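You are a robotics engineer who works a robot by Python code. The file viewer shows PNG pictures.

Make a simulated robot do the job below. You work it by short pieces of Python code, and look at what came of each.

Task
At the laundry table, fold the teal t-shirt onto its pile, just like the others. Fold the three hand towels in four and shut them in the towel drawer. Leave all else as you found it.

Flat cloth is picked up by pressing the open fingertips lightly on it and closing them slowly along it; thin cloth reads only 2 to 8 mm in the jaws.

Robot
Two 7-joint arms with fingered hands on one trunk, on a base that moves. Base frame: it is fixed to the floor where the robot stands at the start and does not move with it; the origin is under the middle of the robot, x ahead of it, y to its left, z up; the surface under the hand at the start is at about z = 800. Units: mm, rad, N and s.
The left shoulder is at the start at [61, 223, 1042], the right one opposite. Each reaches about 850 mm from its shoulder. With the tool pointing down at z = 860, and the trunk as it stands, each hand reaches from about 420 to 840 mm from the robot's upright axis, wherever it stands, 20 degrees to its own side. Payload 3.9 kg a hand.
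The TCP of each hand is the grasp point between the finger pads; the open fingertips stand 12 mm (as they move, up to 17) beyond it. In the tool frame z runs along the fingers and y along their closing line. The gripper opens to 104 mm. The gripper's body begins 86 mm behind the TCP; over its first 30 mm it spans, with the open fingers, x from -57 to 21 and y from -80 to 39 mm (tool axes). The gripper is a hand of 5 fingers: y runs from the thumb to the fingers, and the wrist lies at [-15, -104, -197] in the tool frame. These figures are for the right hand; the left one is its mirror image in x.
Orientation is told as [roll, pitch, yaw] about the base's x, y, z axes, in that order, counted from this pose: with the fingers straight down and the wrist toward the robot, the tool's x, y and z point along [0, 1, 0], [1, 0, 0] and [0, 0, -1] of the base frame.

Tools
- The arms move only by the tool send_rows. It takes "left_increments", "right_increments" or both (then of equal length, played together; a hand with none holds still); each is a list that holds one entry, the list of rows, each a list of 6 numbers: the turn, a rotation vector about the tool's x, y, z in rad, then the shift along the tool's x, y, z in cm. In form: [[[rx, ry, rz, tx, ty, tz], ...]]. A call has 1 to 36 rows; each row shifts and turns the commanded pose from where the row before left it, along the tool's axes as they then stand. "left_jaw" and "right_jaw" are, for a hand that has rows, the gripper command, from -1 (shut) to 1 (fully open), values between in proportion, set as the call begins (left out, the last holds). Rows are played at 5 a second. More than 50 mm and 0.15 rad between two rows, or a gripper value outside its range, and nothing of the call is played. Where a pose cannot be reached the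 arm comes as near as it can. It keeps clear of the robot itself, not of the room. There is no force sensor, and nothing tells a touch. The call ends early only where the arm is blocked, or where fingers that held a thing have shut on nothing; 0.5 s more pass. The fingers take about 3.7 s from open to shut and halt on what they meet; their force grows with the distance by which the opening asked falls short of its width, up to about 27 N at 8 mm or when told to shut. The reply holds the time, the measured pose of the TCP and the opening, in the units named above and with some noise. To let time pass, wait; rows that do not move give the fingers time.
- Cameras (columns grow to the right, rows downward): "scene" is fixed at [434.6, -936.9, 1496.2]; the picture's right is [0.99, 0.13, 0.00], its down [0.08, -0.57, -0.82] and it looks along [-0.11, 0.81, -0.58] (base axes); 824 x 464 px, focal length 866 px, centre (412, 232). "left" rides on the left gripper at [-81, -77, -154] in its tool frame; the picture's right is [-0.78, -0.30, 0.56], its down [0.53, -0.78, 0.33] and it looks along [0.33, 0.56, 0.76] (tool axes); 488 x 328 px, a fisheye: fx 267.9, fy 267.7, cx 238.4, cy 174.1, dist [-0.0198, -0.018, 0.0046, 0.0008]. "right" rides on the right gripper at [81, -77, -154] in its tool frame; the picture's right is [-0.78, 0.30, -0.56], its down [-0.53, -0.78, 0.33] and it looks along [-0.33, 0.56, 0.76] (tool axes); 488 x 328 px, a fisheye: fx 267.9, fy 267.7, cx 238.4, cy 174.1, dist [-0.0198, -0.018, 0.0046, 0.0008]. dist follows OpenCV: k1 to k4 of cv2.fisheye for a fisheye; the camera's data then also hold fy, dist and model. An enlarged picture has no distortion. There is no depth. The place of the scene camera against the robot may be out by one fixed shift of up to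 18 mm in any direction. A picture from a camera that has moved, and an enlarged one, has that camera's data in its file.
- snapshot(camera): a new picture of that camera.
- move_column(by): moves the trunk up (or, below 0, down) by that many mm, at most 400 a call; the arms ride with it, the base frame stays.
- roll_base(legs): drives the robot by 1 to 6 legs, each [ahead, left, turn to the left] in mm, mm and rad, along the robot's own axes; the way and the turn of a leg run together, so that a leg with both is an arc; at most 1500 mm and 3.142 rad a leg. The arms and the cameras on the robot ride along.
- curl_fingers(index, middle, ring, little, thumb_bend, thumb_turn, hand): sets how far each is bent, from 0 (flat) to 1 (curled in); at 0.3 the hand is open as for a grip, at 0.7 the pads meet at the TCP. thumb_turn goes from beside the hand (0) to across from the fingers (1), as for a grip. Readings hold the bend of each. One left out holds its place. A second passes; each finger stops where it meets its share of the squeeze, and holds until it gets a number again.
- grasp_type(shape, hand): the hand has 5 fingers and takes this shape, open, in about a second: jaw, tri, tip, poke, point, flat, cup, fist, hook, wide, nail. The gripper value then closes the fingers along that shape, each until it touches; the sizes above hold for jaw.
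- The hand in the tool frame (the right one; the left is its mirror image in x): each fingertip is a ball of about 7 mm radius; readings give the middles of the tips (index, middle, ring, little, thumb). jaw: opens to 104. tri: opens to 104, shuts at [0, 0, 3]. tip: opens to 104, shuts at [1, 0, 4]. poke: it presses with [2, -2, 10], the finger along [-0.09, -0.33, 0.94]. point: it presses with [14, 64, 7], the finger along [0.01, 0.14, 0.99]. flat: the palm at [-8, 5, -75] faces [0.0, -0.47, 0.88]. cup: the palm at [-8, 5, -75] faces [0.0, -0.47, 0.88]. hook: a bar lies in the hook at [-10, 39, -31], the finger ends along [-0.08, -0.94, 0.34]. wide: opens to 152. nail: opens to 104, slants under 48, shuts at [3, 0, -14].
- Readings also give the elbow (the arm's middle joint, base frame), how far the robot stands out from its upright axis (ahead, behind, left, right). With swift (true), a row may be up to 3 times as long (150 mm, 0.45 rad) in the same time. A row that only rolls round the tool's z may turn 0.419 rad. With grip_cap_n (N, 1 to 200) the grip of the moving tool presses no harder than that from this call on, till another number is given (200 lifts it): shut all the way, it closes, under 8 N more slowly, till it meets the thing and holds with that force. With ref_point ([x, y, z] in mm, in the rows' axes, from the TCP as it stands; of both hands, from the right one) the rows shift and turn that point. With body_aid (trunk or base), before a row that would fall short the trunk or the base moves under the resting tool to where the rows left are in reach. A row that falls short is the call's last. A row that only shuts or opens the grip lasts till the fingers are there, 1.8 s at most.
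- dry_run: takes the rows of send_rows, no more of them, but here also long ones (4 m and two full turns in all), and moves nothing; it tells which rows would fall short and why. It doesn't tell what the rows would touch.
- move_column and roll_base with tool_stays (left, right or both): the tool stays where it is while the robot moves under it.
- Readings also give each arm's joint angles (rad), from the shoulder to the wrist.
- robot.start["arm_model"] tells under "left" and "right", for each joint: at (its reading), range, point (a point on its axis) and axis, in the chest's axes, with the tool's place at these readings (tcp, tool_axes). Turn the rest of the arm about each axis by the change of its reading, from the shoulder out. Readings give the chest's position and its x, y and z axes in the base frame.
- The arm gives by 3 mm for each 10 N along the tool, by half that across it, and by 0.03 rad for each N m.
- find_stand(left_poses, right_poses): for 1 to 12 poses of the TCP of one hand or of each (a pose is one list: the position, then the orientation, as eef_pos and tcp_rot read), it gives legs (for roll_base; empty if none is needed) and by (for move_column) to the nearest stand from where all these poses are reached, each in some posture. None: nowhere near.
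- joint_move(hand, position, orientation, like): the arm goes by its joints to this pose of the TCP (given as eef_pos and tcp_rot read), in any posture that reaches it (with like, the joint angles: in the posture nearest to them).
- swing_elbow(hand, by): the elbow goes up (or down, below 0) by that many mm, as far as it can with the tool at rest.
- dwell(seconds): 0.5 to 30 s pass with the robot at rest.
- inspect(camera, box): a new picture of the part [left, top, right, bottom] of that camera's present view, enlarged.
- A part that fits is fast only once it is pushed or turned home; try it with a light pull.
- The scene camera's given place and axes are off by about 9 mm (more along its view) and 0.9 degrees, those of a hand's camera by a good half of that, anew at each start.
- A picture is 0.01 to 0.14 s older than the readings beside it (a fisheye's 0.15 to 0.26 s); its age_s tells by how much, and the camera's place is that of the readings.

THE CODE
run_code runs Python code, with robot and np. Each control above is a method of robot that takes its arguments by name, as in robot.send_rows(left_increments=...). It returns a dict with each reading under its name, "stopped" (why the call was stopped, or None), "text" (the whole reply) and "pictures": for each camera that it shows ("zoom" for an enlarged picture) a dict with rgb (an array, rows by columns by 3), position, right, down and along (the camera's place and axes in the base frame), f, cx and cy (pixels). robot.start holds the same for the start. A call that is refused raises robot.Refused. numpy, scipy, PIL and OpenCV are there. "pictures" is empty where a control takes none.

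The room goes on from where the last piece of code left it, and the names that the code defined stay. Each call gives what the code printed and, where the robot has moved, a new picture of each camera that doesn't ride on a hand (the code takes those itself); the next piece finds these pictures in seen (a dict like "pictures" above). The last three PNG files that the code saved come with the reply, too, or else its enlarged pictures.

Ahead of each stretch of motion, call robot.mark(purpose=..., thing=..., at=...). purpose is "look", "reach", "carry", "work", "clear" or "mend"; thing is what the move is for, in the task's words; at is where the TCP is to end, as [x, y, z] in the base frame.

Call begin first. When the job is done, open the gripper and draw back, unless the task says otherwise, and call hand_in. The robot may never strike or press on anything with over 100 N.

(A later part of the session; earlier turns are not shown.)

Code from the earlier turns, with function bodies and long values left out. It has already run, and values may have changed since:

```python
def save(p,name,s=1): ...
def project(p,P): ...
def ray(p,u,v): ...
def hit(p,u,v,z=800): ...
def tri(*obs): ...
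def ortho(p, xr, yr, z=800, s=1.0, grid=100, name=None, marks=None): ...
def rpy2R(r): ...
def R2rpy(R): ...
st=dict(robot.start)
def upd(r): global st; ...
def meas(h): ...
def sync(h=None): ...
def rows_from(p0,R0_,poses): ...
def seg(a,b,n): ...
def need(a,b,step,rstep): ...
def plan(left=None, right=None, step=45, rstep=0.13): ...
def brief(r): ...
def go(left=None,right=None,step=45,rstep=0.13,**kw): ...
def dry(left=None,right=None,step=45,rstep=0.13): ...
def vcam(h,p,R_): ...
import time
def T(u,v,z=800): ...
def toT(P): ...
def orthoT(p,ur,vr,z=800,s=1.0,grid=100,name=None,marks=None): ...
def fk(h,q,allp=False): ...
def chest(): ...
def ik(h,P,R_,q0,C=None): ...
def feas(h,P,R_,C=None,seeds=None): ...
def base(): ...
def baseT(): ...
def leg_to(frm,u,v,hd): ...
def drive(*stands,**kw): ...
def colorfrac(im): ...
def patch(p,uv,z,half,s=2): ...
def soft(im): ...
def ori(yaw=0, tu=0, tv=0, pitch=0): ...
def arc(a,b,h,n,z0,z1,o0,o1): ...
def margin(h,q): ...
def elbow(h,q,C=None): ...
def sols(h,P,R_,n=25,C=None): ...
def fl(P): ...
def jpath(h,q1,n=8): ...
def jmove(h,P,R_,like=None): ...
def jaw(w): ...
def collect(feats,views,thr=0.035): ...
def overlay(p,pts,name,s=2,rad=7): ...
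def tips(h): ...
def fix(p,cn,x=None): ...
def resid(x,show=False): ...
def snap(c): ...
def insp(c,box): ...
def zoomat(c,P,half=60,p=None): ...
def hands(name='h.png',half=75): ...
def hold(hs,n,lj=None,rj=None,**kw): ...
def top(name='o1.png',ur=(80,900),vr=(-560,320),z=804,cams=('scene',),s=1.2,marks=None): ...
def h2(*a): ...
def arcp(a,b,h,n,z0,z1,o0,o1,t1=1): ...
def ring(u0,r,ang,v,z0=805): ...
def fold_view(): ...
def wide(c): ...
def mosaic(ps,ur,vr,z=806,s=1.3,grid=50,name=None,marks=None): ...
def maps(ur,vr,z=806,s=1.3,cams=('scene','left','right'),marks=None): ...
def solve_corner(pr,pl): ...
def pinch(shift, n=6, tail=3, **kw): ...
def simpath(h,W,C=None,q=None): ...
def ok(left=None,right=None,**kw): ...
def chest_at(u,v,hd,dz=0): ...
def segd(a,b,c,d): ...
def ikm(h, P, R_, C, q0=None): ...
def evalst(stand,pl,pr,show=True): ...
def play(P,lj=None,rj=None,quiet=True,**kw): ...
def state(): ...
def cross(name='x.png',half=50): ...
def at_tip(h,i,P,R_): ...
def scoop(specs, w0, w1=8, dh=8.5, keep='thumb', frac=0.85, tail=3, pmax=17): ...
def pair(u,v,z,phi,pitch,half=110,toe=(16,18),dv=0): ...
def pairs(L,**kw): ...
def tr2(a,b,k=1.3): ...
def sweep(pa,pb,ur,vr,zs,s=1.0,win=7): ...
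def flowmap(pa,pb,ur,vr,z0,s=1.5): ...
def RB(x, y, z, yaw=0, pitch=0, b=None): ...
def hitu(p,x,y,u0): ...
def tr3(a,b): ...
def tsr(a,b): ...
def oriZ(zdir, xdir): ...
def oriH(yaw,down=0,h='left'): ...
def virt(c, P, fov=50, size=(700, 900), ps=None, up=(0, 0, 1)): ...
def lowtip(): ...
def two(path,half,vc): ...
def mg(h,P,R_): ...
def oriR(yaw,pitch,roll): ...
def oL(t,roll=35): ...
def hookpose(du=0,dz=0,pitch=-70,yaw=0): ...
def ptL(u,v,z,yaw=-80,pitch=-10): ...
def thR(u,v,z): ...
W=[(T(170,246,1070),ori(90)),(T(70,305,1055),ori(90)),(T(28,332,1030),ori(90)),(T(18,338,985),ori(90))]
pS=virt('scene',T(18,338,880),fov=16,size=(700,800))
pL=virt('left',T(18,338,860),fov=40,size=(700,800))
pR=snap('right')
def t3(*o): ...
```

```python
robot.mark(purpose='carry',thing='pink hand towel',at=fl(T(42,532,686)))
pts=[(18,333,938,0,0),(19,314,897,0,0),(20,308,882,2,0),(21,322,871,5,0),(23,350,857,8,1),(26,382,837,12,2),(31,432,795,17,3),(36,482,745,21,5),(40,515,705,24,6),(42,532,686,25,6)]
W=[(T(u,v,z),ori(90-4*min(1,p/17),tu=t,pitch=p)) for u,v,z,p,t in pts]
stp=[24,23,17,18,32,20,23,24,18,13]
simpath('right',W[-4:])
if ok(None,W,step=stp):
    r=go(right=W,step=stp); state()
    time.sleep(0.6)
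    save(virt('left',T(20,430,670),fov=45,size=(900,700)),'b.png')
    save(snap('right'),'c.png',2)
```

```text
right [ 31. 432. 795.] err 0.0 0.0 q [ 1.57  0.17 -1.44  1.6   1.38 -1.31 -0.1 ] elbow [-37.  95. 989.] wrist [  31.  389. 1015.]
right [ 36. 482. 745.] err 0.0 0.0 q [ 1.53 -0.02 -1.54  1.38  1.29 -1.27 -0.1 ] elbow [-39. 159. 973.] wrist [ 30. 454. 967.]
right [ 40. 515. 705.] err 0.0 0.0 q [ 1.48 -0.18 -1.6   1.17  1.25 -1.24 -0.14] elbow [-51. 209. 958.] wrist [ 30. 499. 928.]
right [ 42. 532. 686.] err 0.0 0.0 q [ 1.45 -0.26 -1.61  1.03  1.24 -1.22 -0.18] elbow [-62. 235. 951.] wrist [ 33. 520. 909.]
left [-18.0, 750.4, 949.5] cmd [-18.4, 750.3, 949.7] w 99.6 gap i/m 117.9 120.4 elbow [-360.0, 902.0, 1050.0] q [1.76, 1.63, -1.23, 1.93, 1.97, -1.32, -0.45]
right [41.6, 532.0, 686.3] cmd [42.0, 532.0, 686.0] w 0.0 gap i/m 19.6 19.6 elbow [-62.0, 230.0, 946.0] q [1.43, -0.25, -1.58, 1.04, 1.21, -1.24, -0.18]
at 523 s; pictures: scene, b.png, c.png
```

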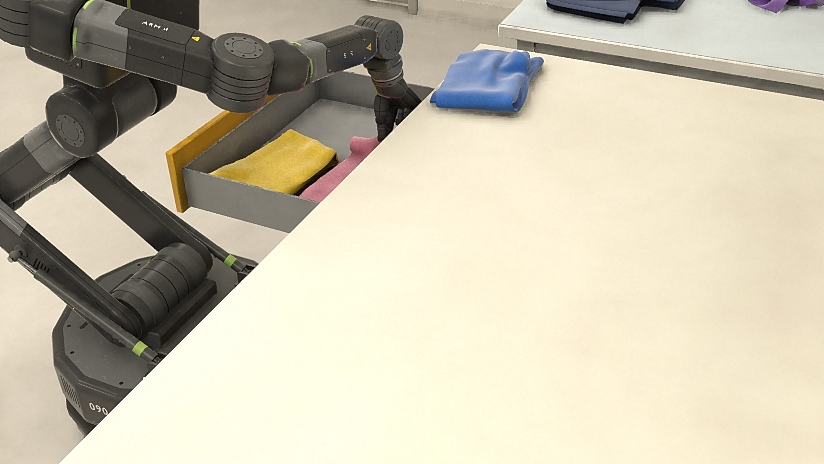

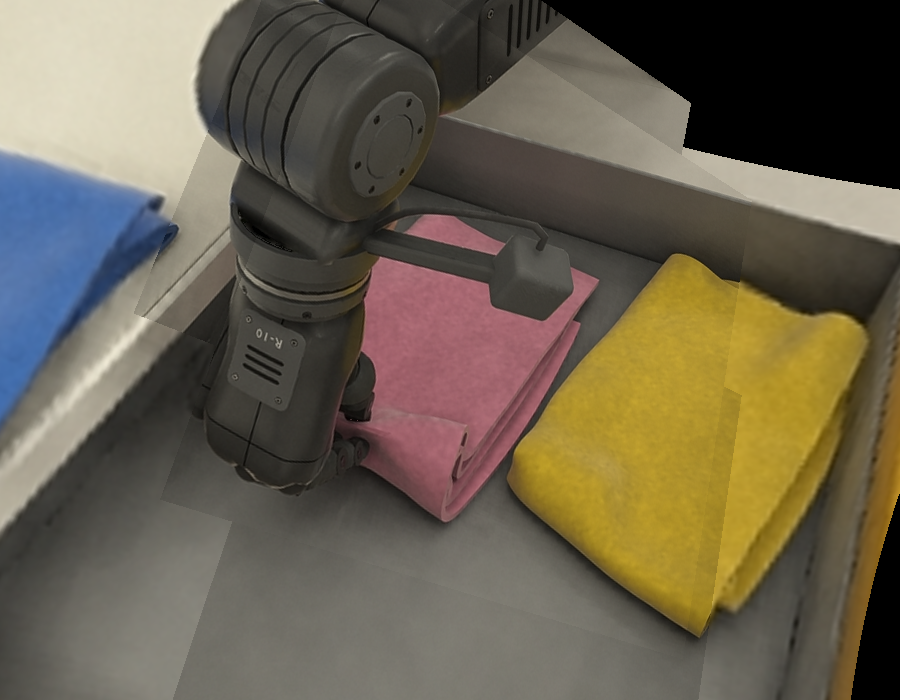

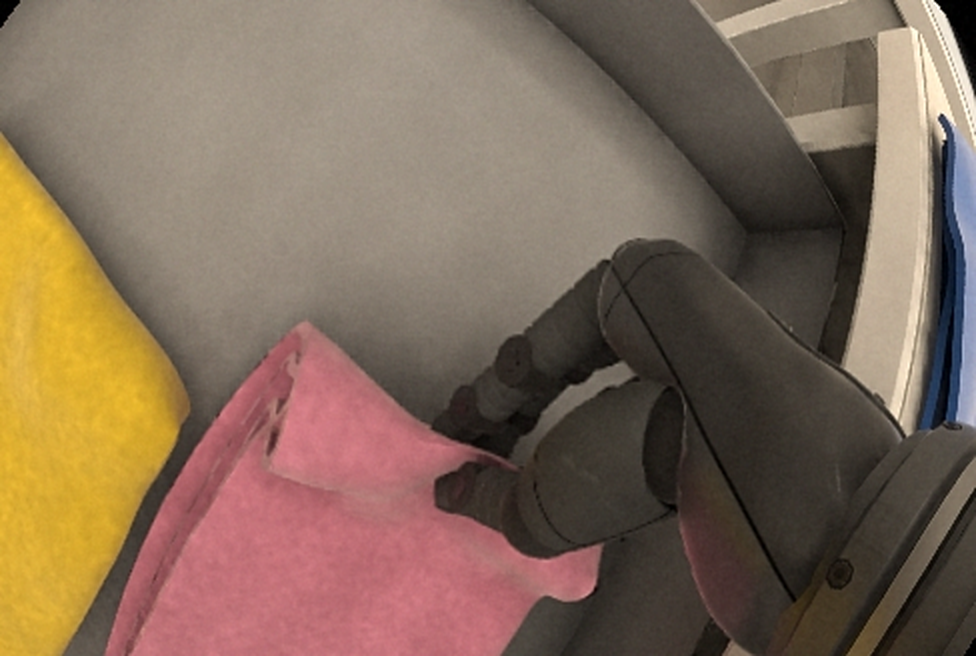

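```python
save(virt('left',T(-15,520,670),fov=16,size=(900,700)),'b.png')
save(virt('right',T(-15,510,670),fov=36,size=(900,700)),'c.png')
save(virt('scene',T(-15,450,670),fov=7,size=(900,700)),'a.png')
```

```text
at 523 s; pictures: b.png, c.png, a.png
```

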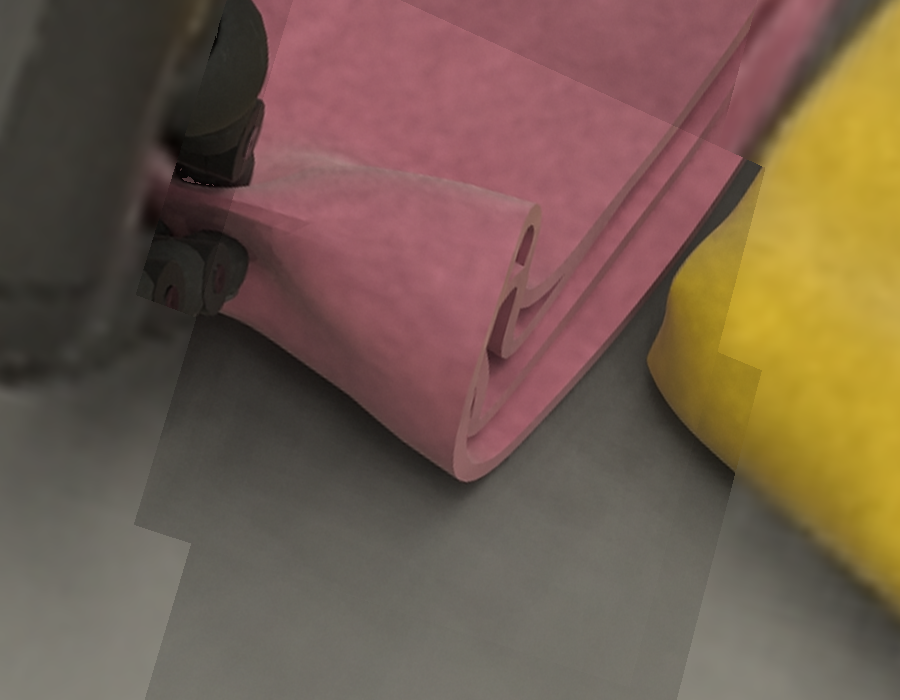

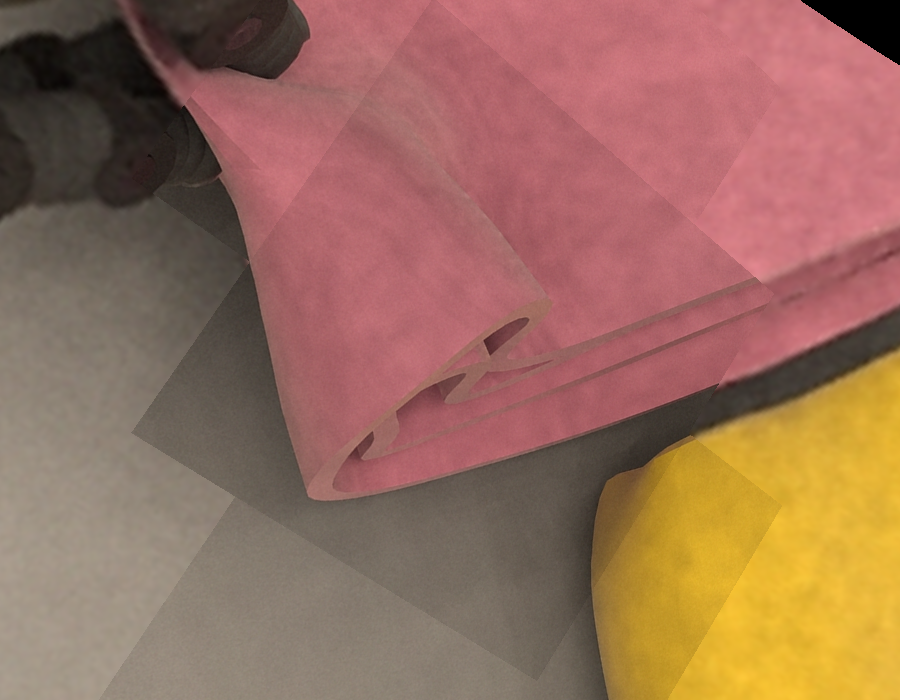

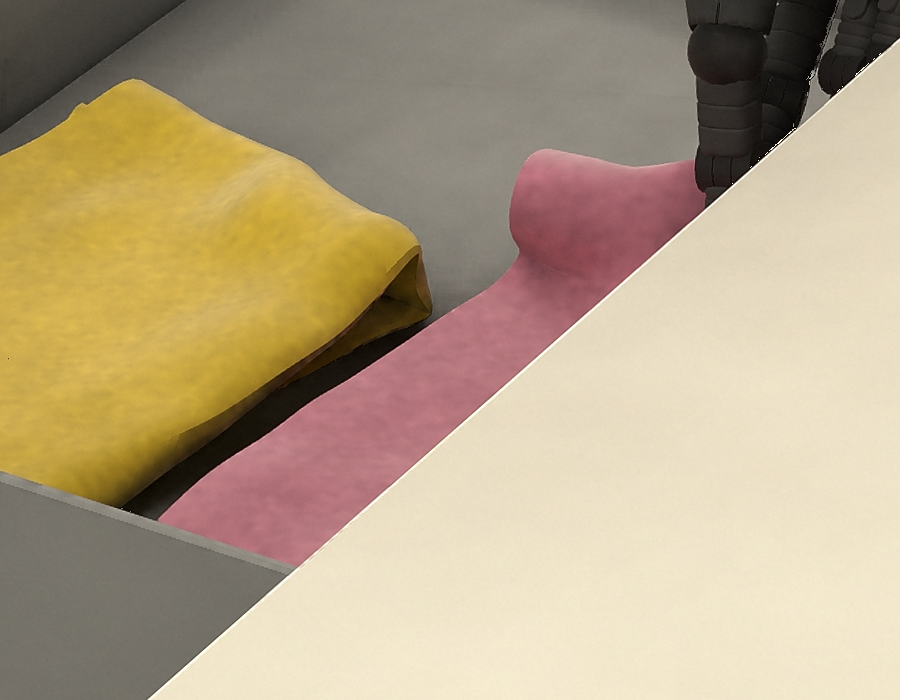

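```python
W=[(T(40,536,679),ori(86,tu=6,pitch=34))]
simpath('right',W)
if ok(None,W):
    robot.mark(purpose='clear',thing='pink hand towel',at=fl(W[0][0]))
    r=go(right=W,step=4,rstep=0.06)
    r=hold(['right'],6,rj=jaw(34)); state(); print([toT(t).round().tolist() for t in tips('right')])
    time.sleep(0.6)
    save(virt('left',T(20,480,670),fov=32,size=(900,700)),'b.png')
    save(snap('right'),'c.png',2)
```

```text
right [ 40. 536. 679.] err 3.0 0.017 q [ 1.4  -0.38 -1.57  0.86  1.16 -1.36 -0.23] elbow [-79. 273. 943.] wrist [ 31. 552. 902.]
left [-18.0, 750.3, 949.5] cmd [-18.4, 750.3, 949.7] w 99.6 gap i/m 117.9 120.4 elbow [-360.0, 902.0, 1049.0] q [1.76, 1.63, -1.23, 1.93, 1.97, -1.32, -0.45]
right [39.9, 535.2, 679.7] cmd [40.0, 536.0, 679.0] w 35.0 gap i/m 50.0 49.9 elbow [-81.0, 275.0, 945.0] q [1.41, -0.4, -1.57, 0.82, 1.16, -1.36, -0.25]
[[34.0, 554.0, 662.0], [52.0, 552.0, 664.0], [61.0, 558.0, 733.0], [73.0, 560.0, 740.0], [37.0, 513.0, 691.0]]
at 526 s; pictures: scene, b.png, c.png
```

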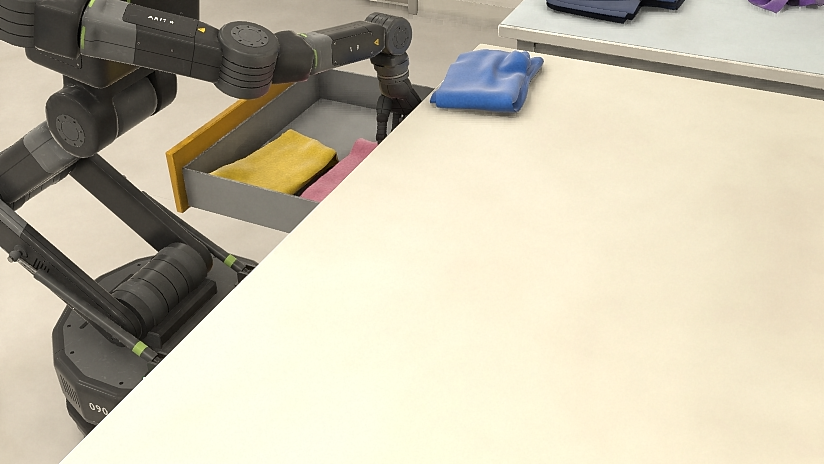

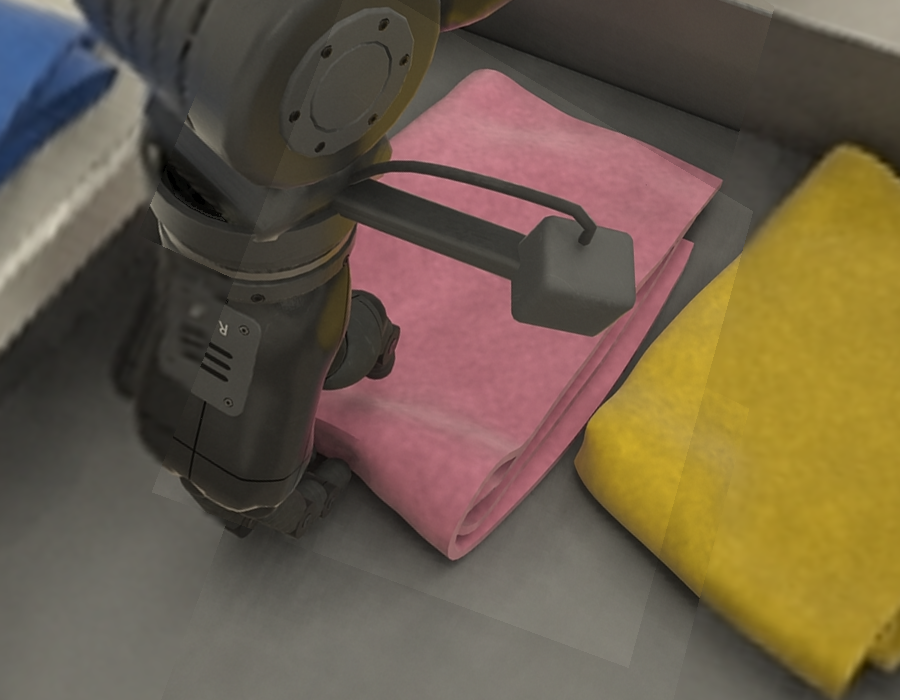

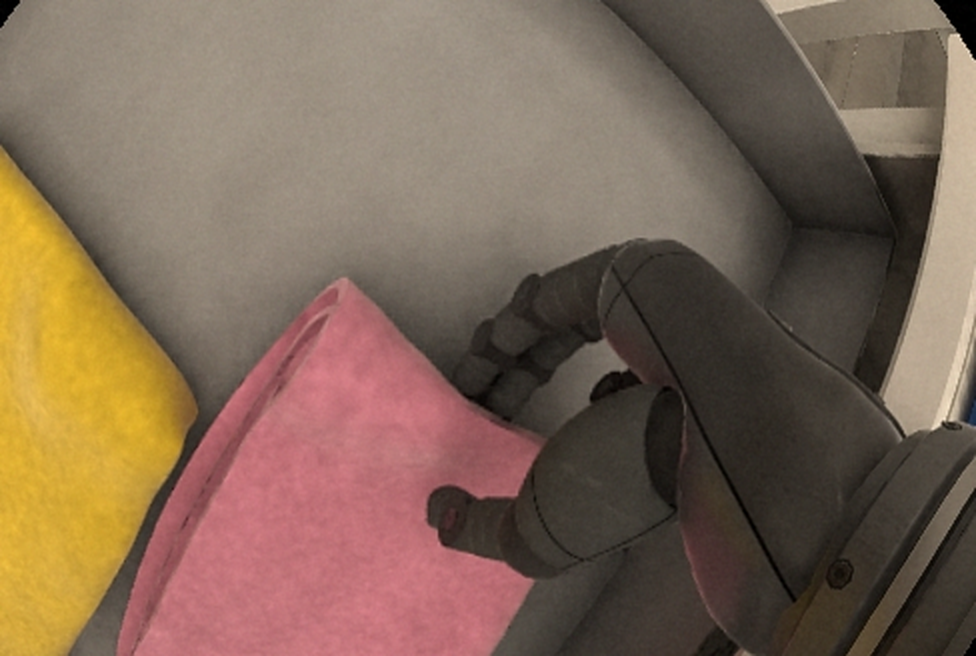

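```python
W=[(T(39,553,682),ori(86,tu=6,pitch=22)),(T(37,564,694),ori(86,tu=6,pitch=14)),(T(25,555,750),ori(86,tu=4,pitch=8)),(T(-10,440,870),ori(80))]
simpath('right',W)
if ok(None,W,step=[8,8,25,40]):
    robot.mark(purpose='clear',thing='pink hand towel',at=fl(W[-1][0]))
    r=go(right=W,step=[8,8,25,40]); state()
    time.sleep(0.6)
    save(virt('left',T(0,450,660),fov=45,size=(900,700)),'b.png')
    save(snap('right'),'c.png',2)
    mosaic(wide('left')[::-1],(-280,220),(230,780),z=658,s=1.6,name='a.png')
```

```text
right [ 39. 553. 682.] err 0.0 0.0 q [ 1.38 -0.29 -1.52  1.    1.14 -1.22 -0.21] elbow [-71. 244. 931.] wrist [ 29. 529. 904.]
right [ 37. 564. 694.] err 0.0 0.0 q [ 1.36 -0.21 -1.48  1.13  1.12 -1.13 -0.19] elbow [-66. 221. 924.] wrist [ 25. 509. 911.]
right [ 25. 555. 750.] err 0.0 0.0 q [ 1.39 -0.1  -1.39  1.34  1.17 -1.17 -0.13] elbow [-53. 185. 934.] wrist [ 20. 478. 960.]
right [-10. 440. 870.] err 0.0 0.0 q [ 1.46  0.3  -1.17  1.9   1.32 -1.3   0.11] elbow [-51.  53. 961.] wrist [ -13.  334. 1067.]
left [-18.0, 750.2, 949.5] cmd [-18.4, 750.3, 949.7] w 99.6 gap i/m 117.9 120.4 elbow [-361.0, 903.0, 1051.0] q [1.76, 1.63, -1.24, 1.93, 1.98, -1.31, -0.46]
right [-9.6, 438.3, 869.9] cmd [-10.0, 440.0, 870.0] w 35.0 gap i/m 50.0 49.9 elbow [-48.0, 39.0, 989.0] q [1.56, 0.34, -1.28, 1.9, 1.38, -1.19, 0.13]
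at 530 s; pictures: scene, b.png, c.png, a.png
```

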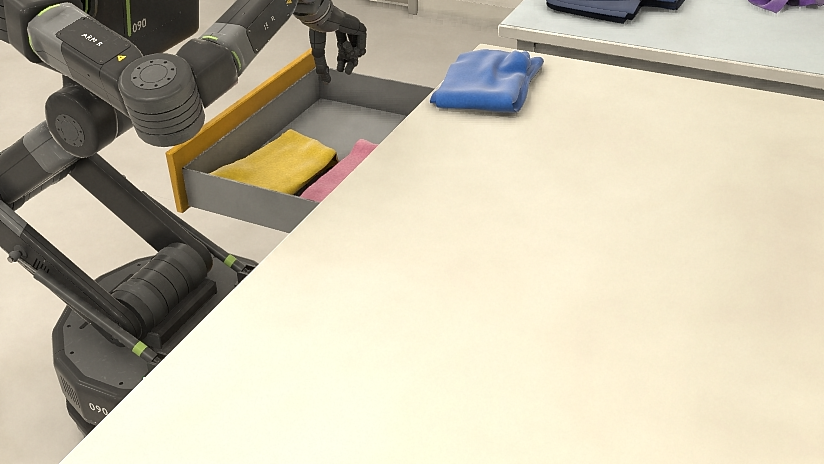

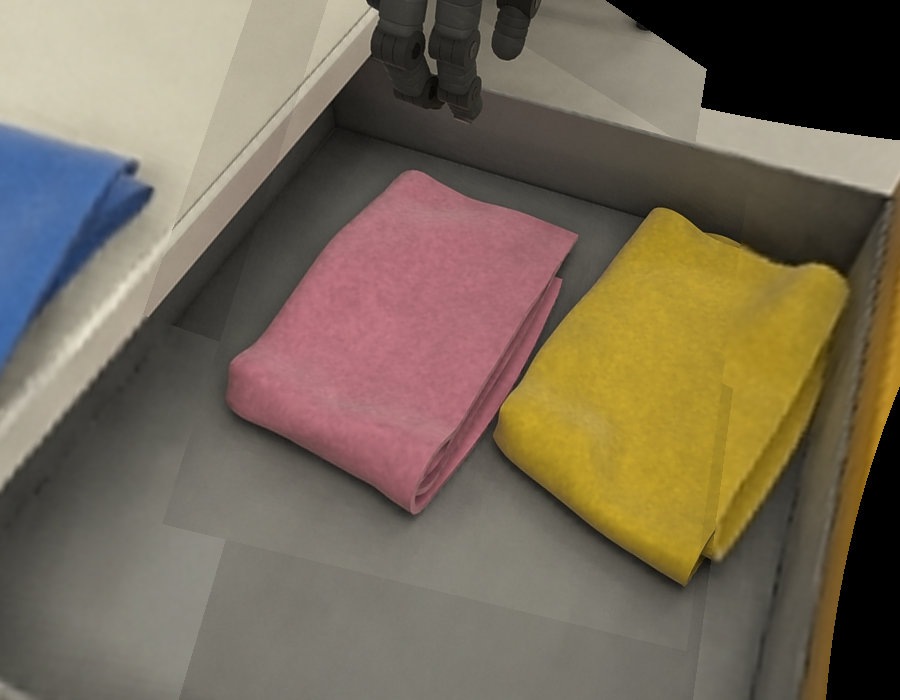

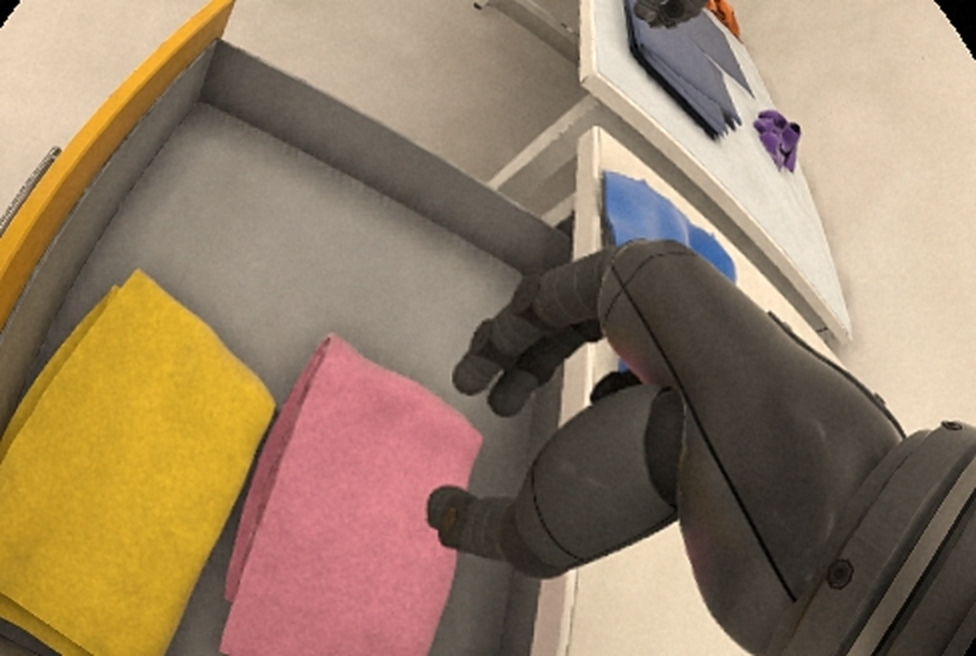

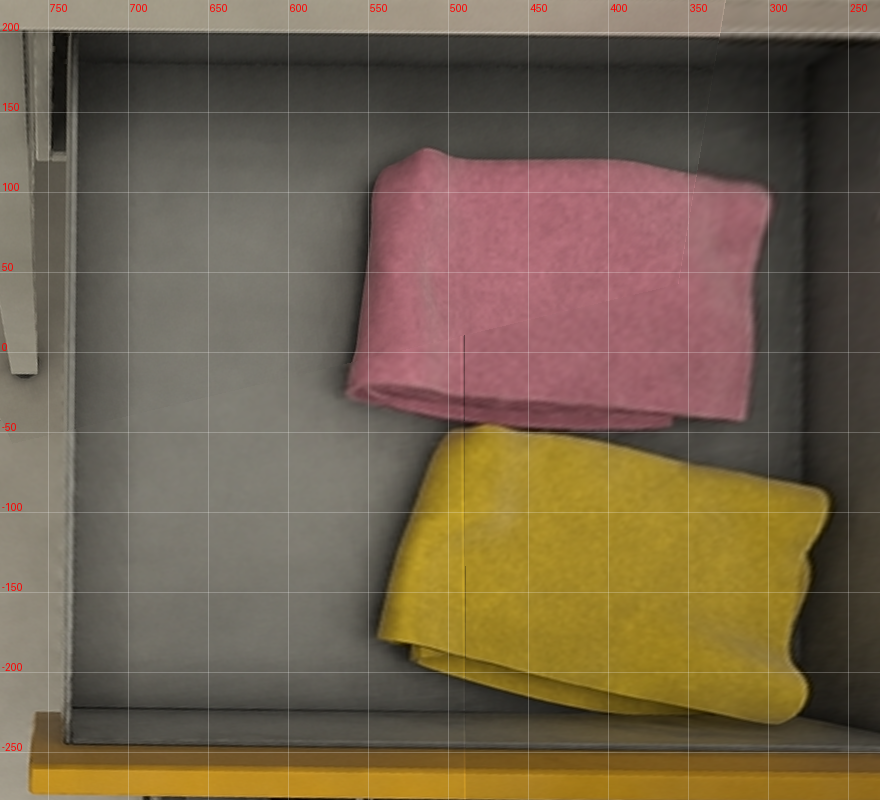

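```python
save(virt('scene',T(200,635,810),fov=7,size=(1000,700)),'a.png')
save(virt('left',T(200,620,810),fov=42,size=(1000,800)),'b.png')
mosaic(wide('left')[::-1],(80,360),(470,820),z=815,s=2.6,name='c.png')
```

```text
at 530 s; pictures: a.png, b.png, c.png
```

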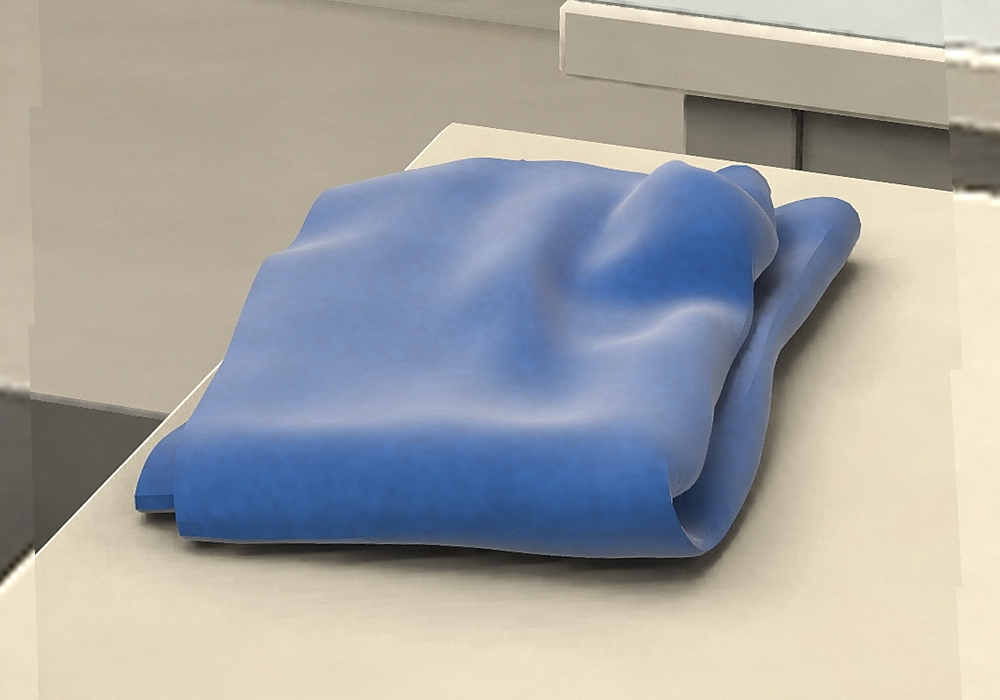

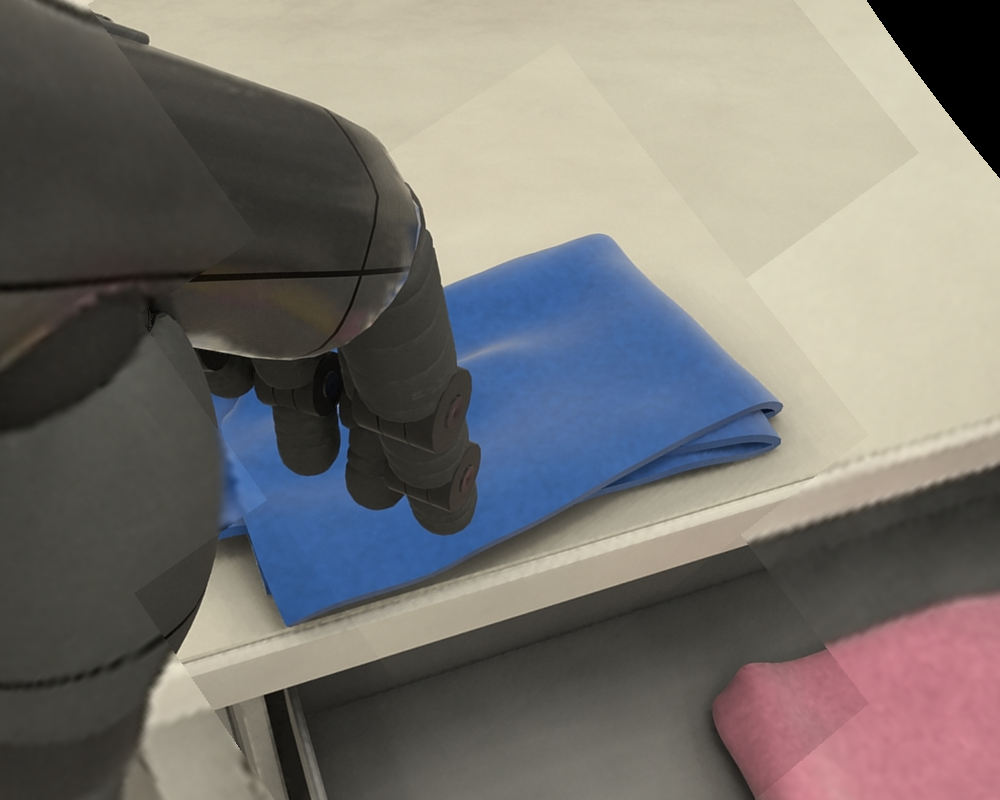

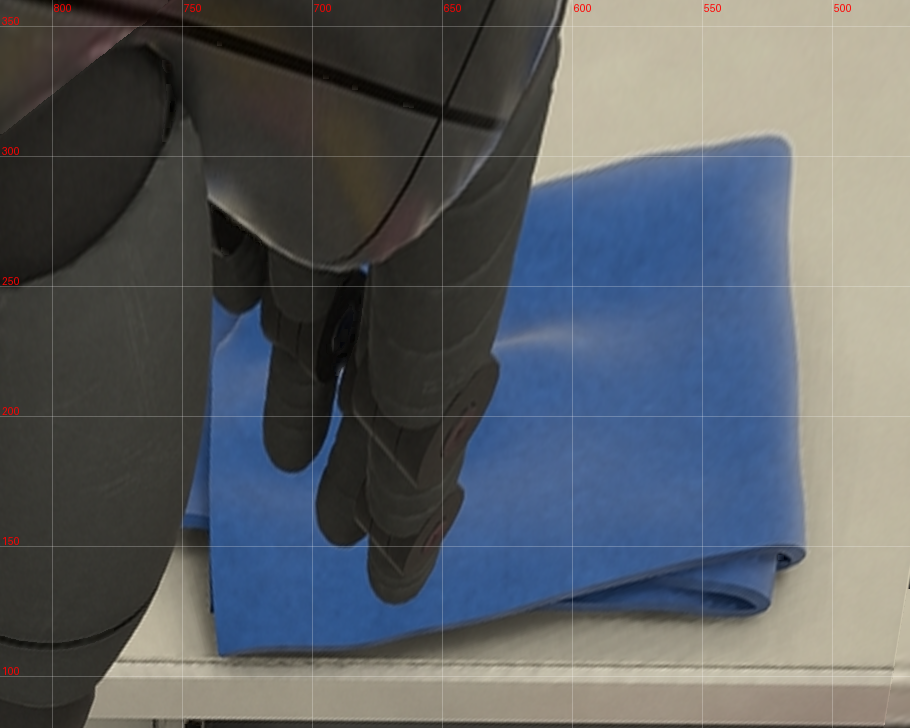

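```python
qL=np.array(st['left_joint angles'])
Wg=[(T(120,620,930),ori(-75)),(T(215,535,880),ori(-90,pitch=11)),(T(217,531,817),ori(-90,pitch=11)),(T(217,548,820),ori(-90,pitch=17)),(T(205,620,1060),ori(-90))]
simpath('left',Wg,q=qL)
Wl=[(T(-185,650,1020),ori(0)),(T(-205,650,880),ori(0)),(T(-120,650,830),ori(0,pitch=12)),(T(-40,650,740),ori(0,pitch=21)),(T(0,650,684),ori(0,pitch=28))]
for stand in [(-600,450,0),(-630,450,0),(-630,400,0),(-660,480,0)]:
    print(stand); simpath('left',Wl,C=chest_at(*stand),q=np.array([1.0,0.5,-0.8,1.8,1.0,-1.0,0]))
ps=snap('scene'); z1=insp('scene',[415,35,565,125])
mosaic([z1,ps],(80,360),(470,820),z=812,s=2.6,name='a.png')
```

```text
left [120. 620. 930.] err 0.0 0.0 q [ 1.73  0.98 -1.28  1.46  2.   -1.4  -0.81] elbow [-161.  839. 1046.] wrist [ 108.  725. 1127.]
left [215. 535. 880.] err 0.0 0.0 q [ 1.77  0.43 -1.41  0.83  1.88 -1.53 -1.15] elbow [ -54.  697. 1053.] wrist [ 230.  600. 1094.]
left [217. 531. 817.] err 0.0 0.0 q [ 1.67  0.42 -1.43  0.83  1.86 -1.43 -1.19] elbow [ -54.  695. 1022.] wrist [ 232.  596. 1031.]
left [217. 548. 820.] err 0.0 0.0 q [ 1.7   0.42 -1.47  0.84  1.8  -1.46 -1.17] elbow [ -53.  693. 1031.] wrist [ 232.  590. 1039.]
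left [ 205.  620. 1060.] err 2.1 0.01 q [ 2.07  0.29 -1.11  0.13  1.75 -1.97 -1.48] elbow [ -61.  654. 1154.] wrist [ 216.  724. 1257.]
(-600, 450, 0)
left [-185.  650. 1020.] err 0.0 0.0 q [ 1.71  0.87 -0.81  2.26  1.36 -1.99  1.18] elbow [-317.  915. 1048.] wrist [-289.  665. 1217.]
left [-205.  650.  880.] err 2.9 0.016 q [ 1.35  1.02 -0.95  2.49  1.03 -1.75  1.26] elbow [-365.  944.  980.] wrist [-303.  665. 1079.]
left [-120.  650.  830.] err 0.0 0.0 q [ 1.32  0.87 -1.04  2.06  1.03 -1.65  1.02] elbow [-332.  913.  958.] wrist [-181.  665. 1045.]
left [-40. 650. 740.] err 0.0 0.0 q [ 1.29  0.66 -1.12  1.54  1.01 -1.5   0.77] elbow [-295.  861.  930.] wrist [-67. 665. 962.]
left [ -0. 650. 684.] err 0.0 0.0 q [ 1.3   0.47 -1.15  1.11  1.04 -1.43  0.55] elbow [-267.  807.  918.] wrist [  0. 665. 907.]
(-630, 450, 0)
left [-185.  650. 1020.] err 0.0 0.0 q [ 1.66  0.82 -0.79  2.17  1.26 -1.99  1.09] elbow [-336.  903. 1036.] wrist [-289.  665. 1217.]
left [-205.  650.  880.] err 0.0 0.0 q [ 1.32  0.98 -0.93  2.41  0.98 -1.73  1.19] elbow [-388.  938.  971.] wrist [-309.  665. 1077.]
left [-120.  650.  830.] err 0.0 0.0 q [ 1.32  0.81 -1.01  1.94  1.01 -1.65  0.94] elbow [-349.  900.  953.] wrist [-181.  665. 1045.]
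left [-40. 650. 740.] err 0.0 0.0 q [ 1.3   0.59 -1.09  1.39  0.99 -1.49  0.68] elbow [-311.  841.  928.] wrist [-67. 665. 962.]
left [ -0. 650. 684.] err 0.0 0.0 q [ 1.33  0.37 -1.12  0.89  1.02 -1.4   0.44] elbow [-281.  776.  924.] wrist [  0. 665. 907.]
(-630, 400, 0)
left [-185.  650. 1020.] err 0.0 0.0 q [ 1.54  0.92 -0.62  2.16  1.26 -1.99  0.93] elbow [-364.  878. 1015.] wrist [-289.  665. 1217.]
left [-205.  650.  880.] err 0.0 0.0 q [ 1.13  1.14 -0.72  2.4   1.02 -1.63  1.03] elbow [-440.  916.  968.] wrist [-309.  665. 1077.]
left [-120.  650.  830.] err 0.0 0.0 q [ 1.2   0.9  -0.85  1.93  1.01 -1.64  0.8 ] elbow [-378.  870.  941.] wrist [-181.  665. 1045.]
left [-40. 650. 740.] err 0.0 0.0 q [ 1.23  0.65 -0.96  1.38  0.96 -1.51  0.55] elbow [-330.  809.  918.] wrist [-67. 665. 962.]
left [ -0. 650. 684.] err 0.0 0.0 q [ 1.29  0.43 -1.    0.87  0.97 -1.42  0.33] elbow [-292.  745.  918.] wrist [  0. 665. 907.]
(-660, 480, 0)
left [-185.  650. 1020.] err 0.0 0.0 q [ 1.67  0.7  -0.84  2.06  1.17 -1.99  1.08] elbow [-339.  903. 1036.] wrist [-289.  665. 1217.]
left [-205.  650.  880.] err 0.0 0.0 q [ 1.35  0.84 -0.98  2.3   0.91 -1.77  1.19] elbow [-382.  936.  963.] wrist [-309.  665. 1077.]
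left [-120.  650.  830.] err 0.0 0.0 q [ 1.36  0.68 -1.03  1.81  0.96 -1.65  0.93] elbow [-351.  897.  950.] wrist [-181.  665. 1045.]
left [-40. 650. 740.] err 0.0 0.0 q [ 1.35  0.45 -1.1   1.21  0.96 -1.47  0.64] elbow [-318.  831.  932.] wrist [-67. 665. 962.]
left [ -0. 650. 684.] err 0.0 0.0 q [ 1.41  0.18 -1.1   0.56  1.   -1.34  0.33] elbow [-290.  744.  942.] wrist [  0. 665. 907.]
at 530 s; pictures: a.png
```

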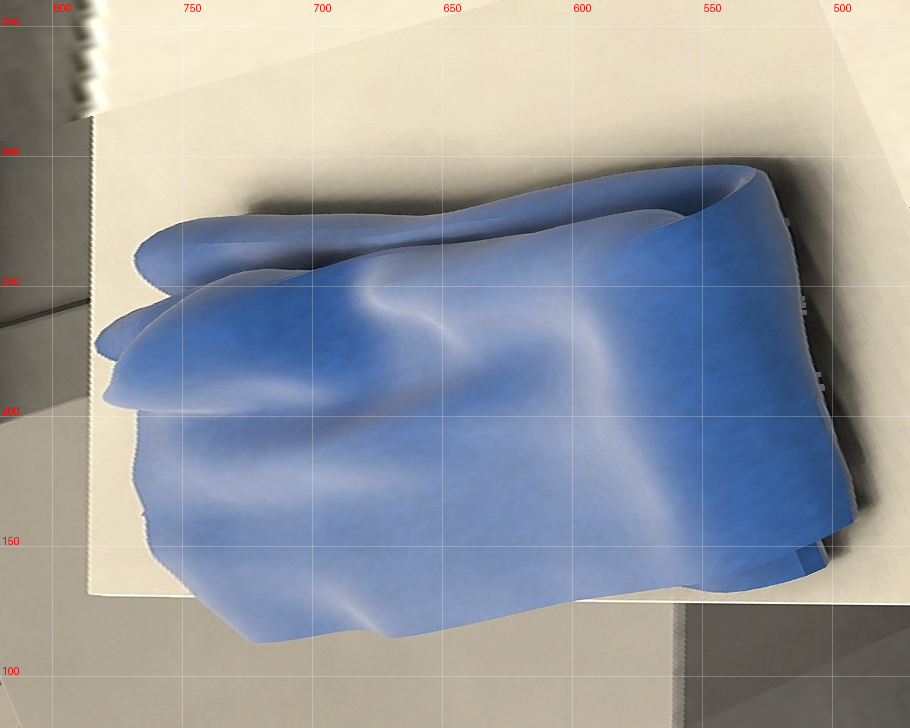

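```python
robot.mark(purpose='reach',thing='blue hand towel',at=fl(T(217,532,820)))
upd(robot.grasp_type(shape='tri',hand='left'))
WL=[(T(110,640,935),ori(-68)),(T(200,545,895),ori(-83,pitch=8))]
WR=[(T(-10,330,895),ori(70)),(T(0,240,915),ori(60))]
if ok(WL,WR):
    r=go(left=WL,right=WR,lj=jaw(58)); state(); print(st['left_fingertips'])
    time.sleep(0.5)
    pL=virt('left',T(200,560,815),fov=50,size=(1000,800)); save(pL,'a.png')
    pR=virt('right',T(200,600,815),fov=22,size=(1000,700)); save(pR,'b.png')
    mosaic(wide('left')[::-1],(80,360),(450,820),z=815,s=2.6,name='c.png')
```

```text
left [200.3, 544.1, 895.1] cmd [200.0, 545.0, 895.0] w 57.8 gap i/m 73.9 73.1 elbow [-72.0, 733.0, 1050.0] q [1.76, 0.56, -1.35, 1.03, 1.88, -1.48, -0.97]
right [0.3, 237.0, 913.2] cmd [0.0, 240.0, 915.0] w 35.0 gap i/m 50.0 49.9 elbow [-153.0, -127.0, 1013.0] q [1.56, 0.95, -1.1, 2.19, 1.55, -1.25, 0.19]
[[-9.0, 36.4, 4.4], [9.2, 35.6, 4.8], [24.9, -6.9, -55.6], [36.2, -7.8, -61.1], [0.0, -36.9, 2.0]]
at 533 s; pictures: scene, a.png, b.png, c.png
```

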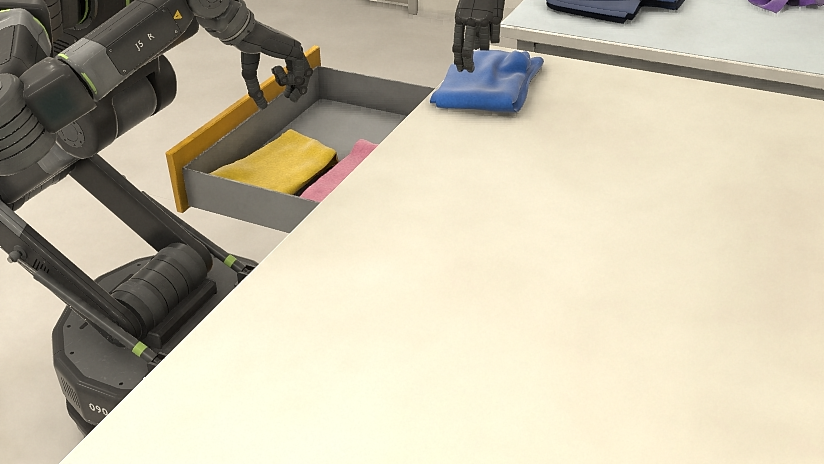

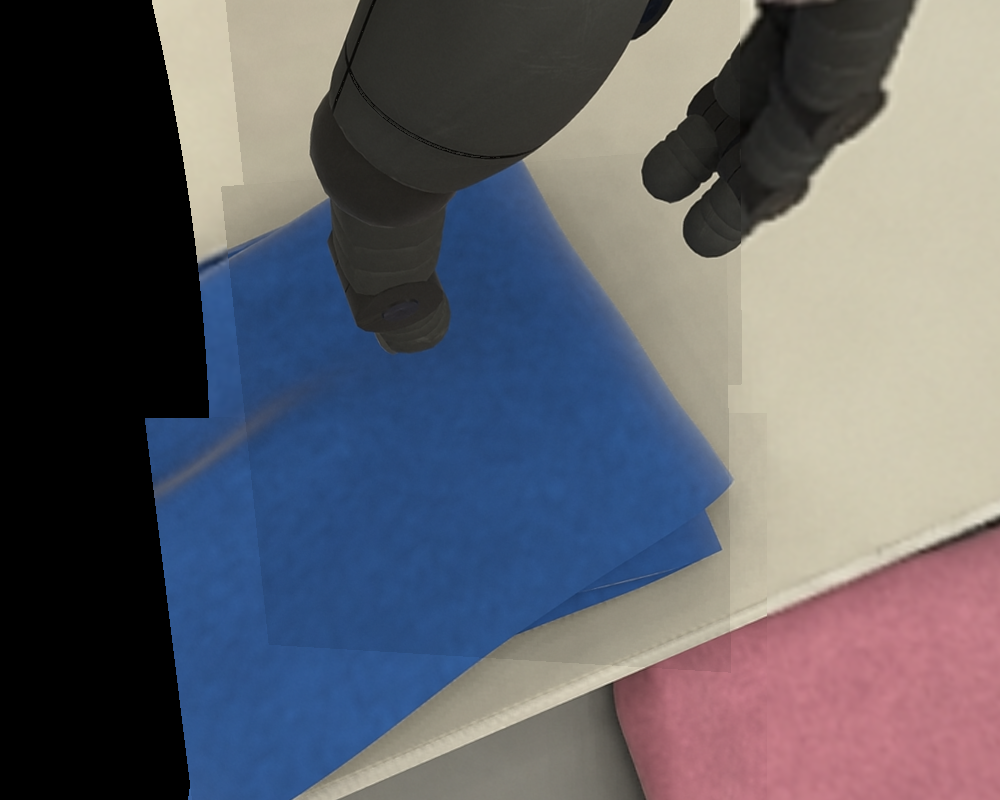

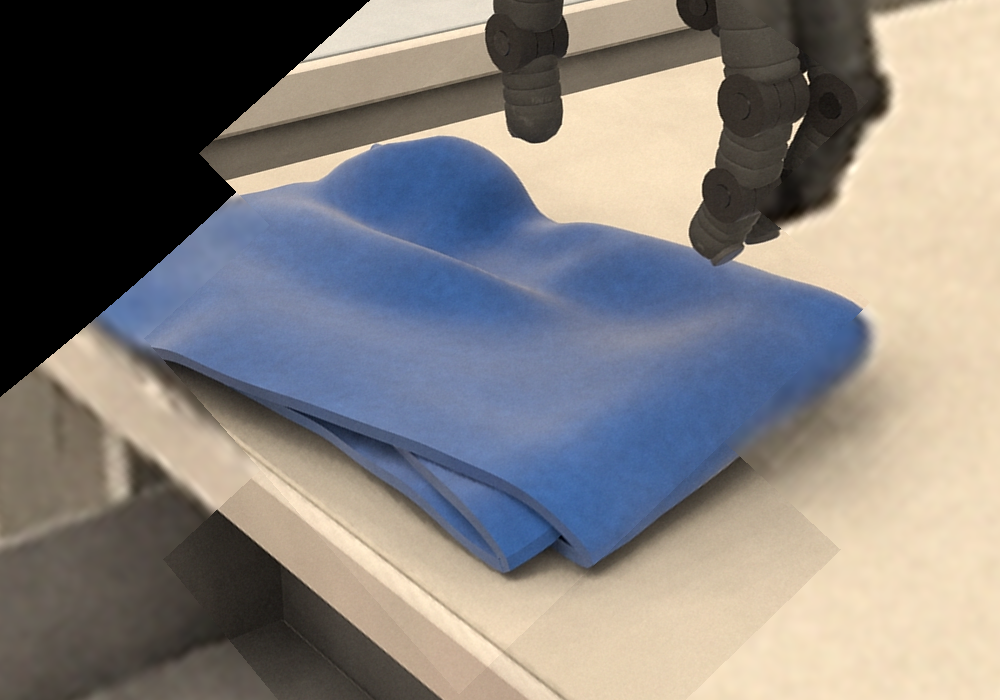

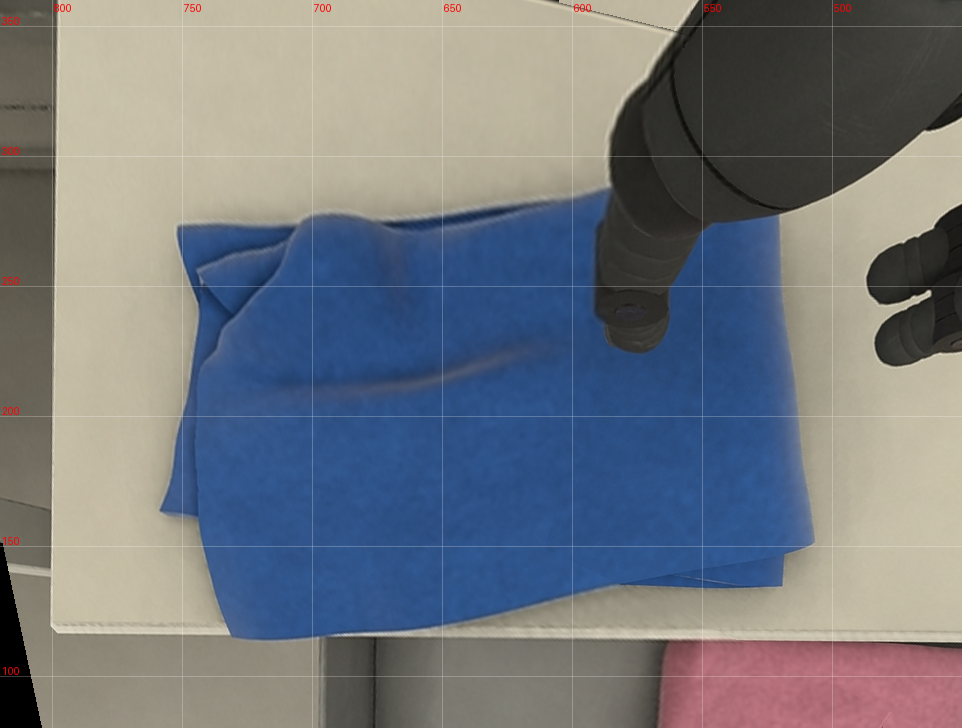

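```python
yb=-83.5; pb=np.degrees(np.arcsin(11/61))
robot.mark(purpose='reach',thing='blue hand towel',at=fl(T(217,532,817.3)))
W=[(T(215,532,850),ori(yb,pitch=pb)),(T(217,532,826),ori(yb,pitch=pb)),(T(217,532,817.3),ori(yb,pitch=pb))]
if ok(W,None,step=[24,12,5]):
    r=go(left=W,step=[24,12,5],lj=jaw(46)); state(); print([toT(t).round(1).tolist() for t in tips('left')])
    time.sleep(0.5)
    save(zoomat('left',meas('left')[0],85),'a.png',1.5)
    save(virt('right',T(200,560,815),fov=18,size=(1000,700)),'b.png')
```

```text
left [217.4, 531.9, 818.5] cmd [217.0, 532.0, 817.3] w 44.8 gap i/m 61.4 61.9 elbow [-61.0, 709.0, 1020.0] q [1.66, 0.48, -1.4, 0.92, 1.83, -1.38, -1.05]
right [0.2, 237.0, 913.6] cmd [0.0, 240.0, 915.0] w 35.0 gap i/m 50.0 49.9 elbow [-154.0, -127.0, 1014.0] q [1.56, 0.95, -1.1, 2.19, 1.55, -1.25, 0.19]
[[211.8, 502.4, 809.5], [230.0, 503.9, 810.0], [242.4, 531.6, 874.5], [254.7, 533.5, 881.2], [213.8, 562.8, 820.2]]
at 535 s; pictures: scene, a.png, b.png
```

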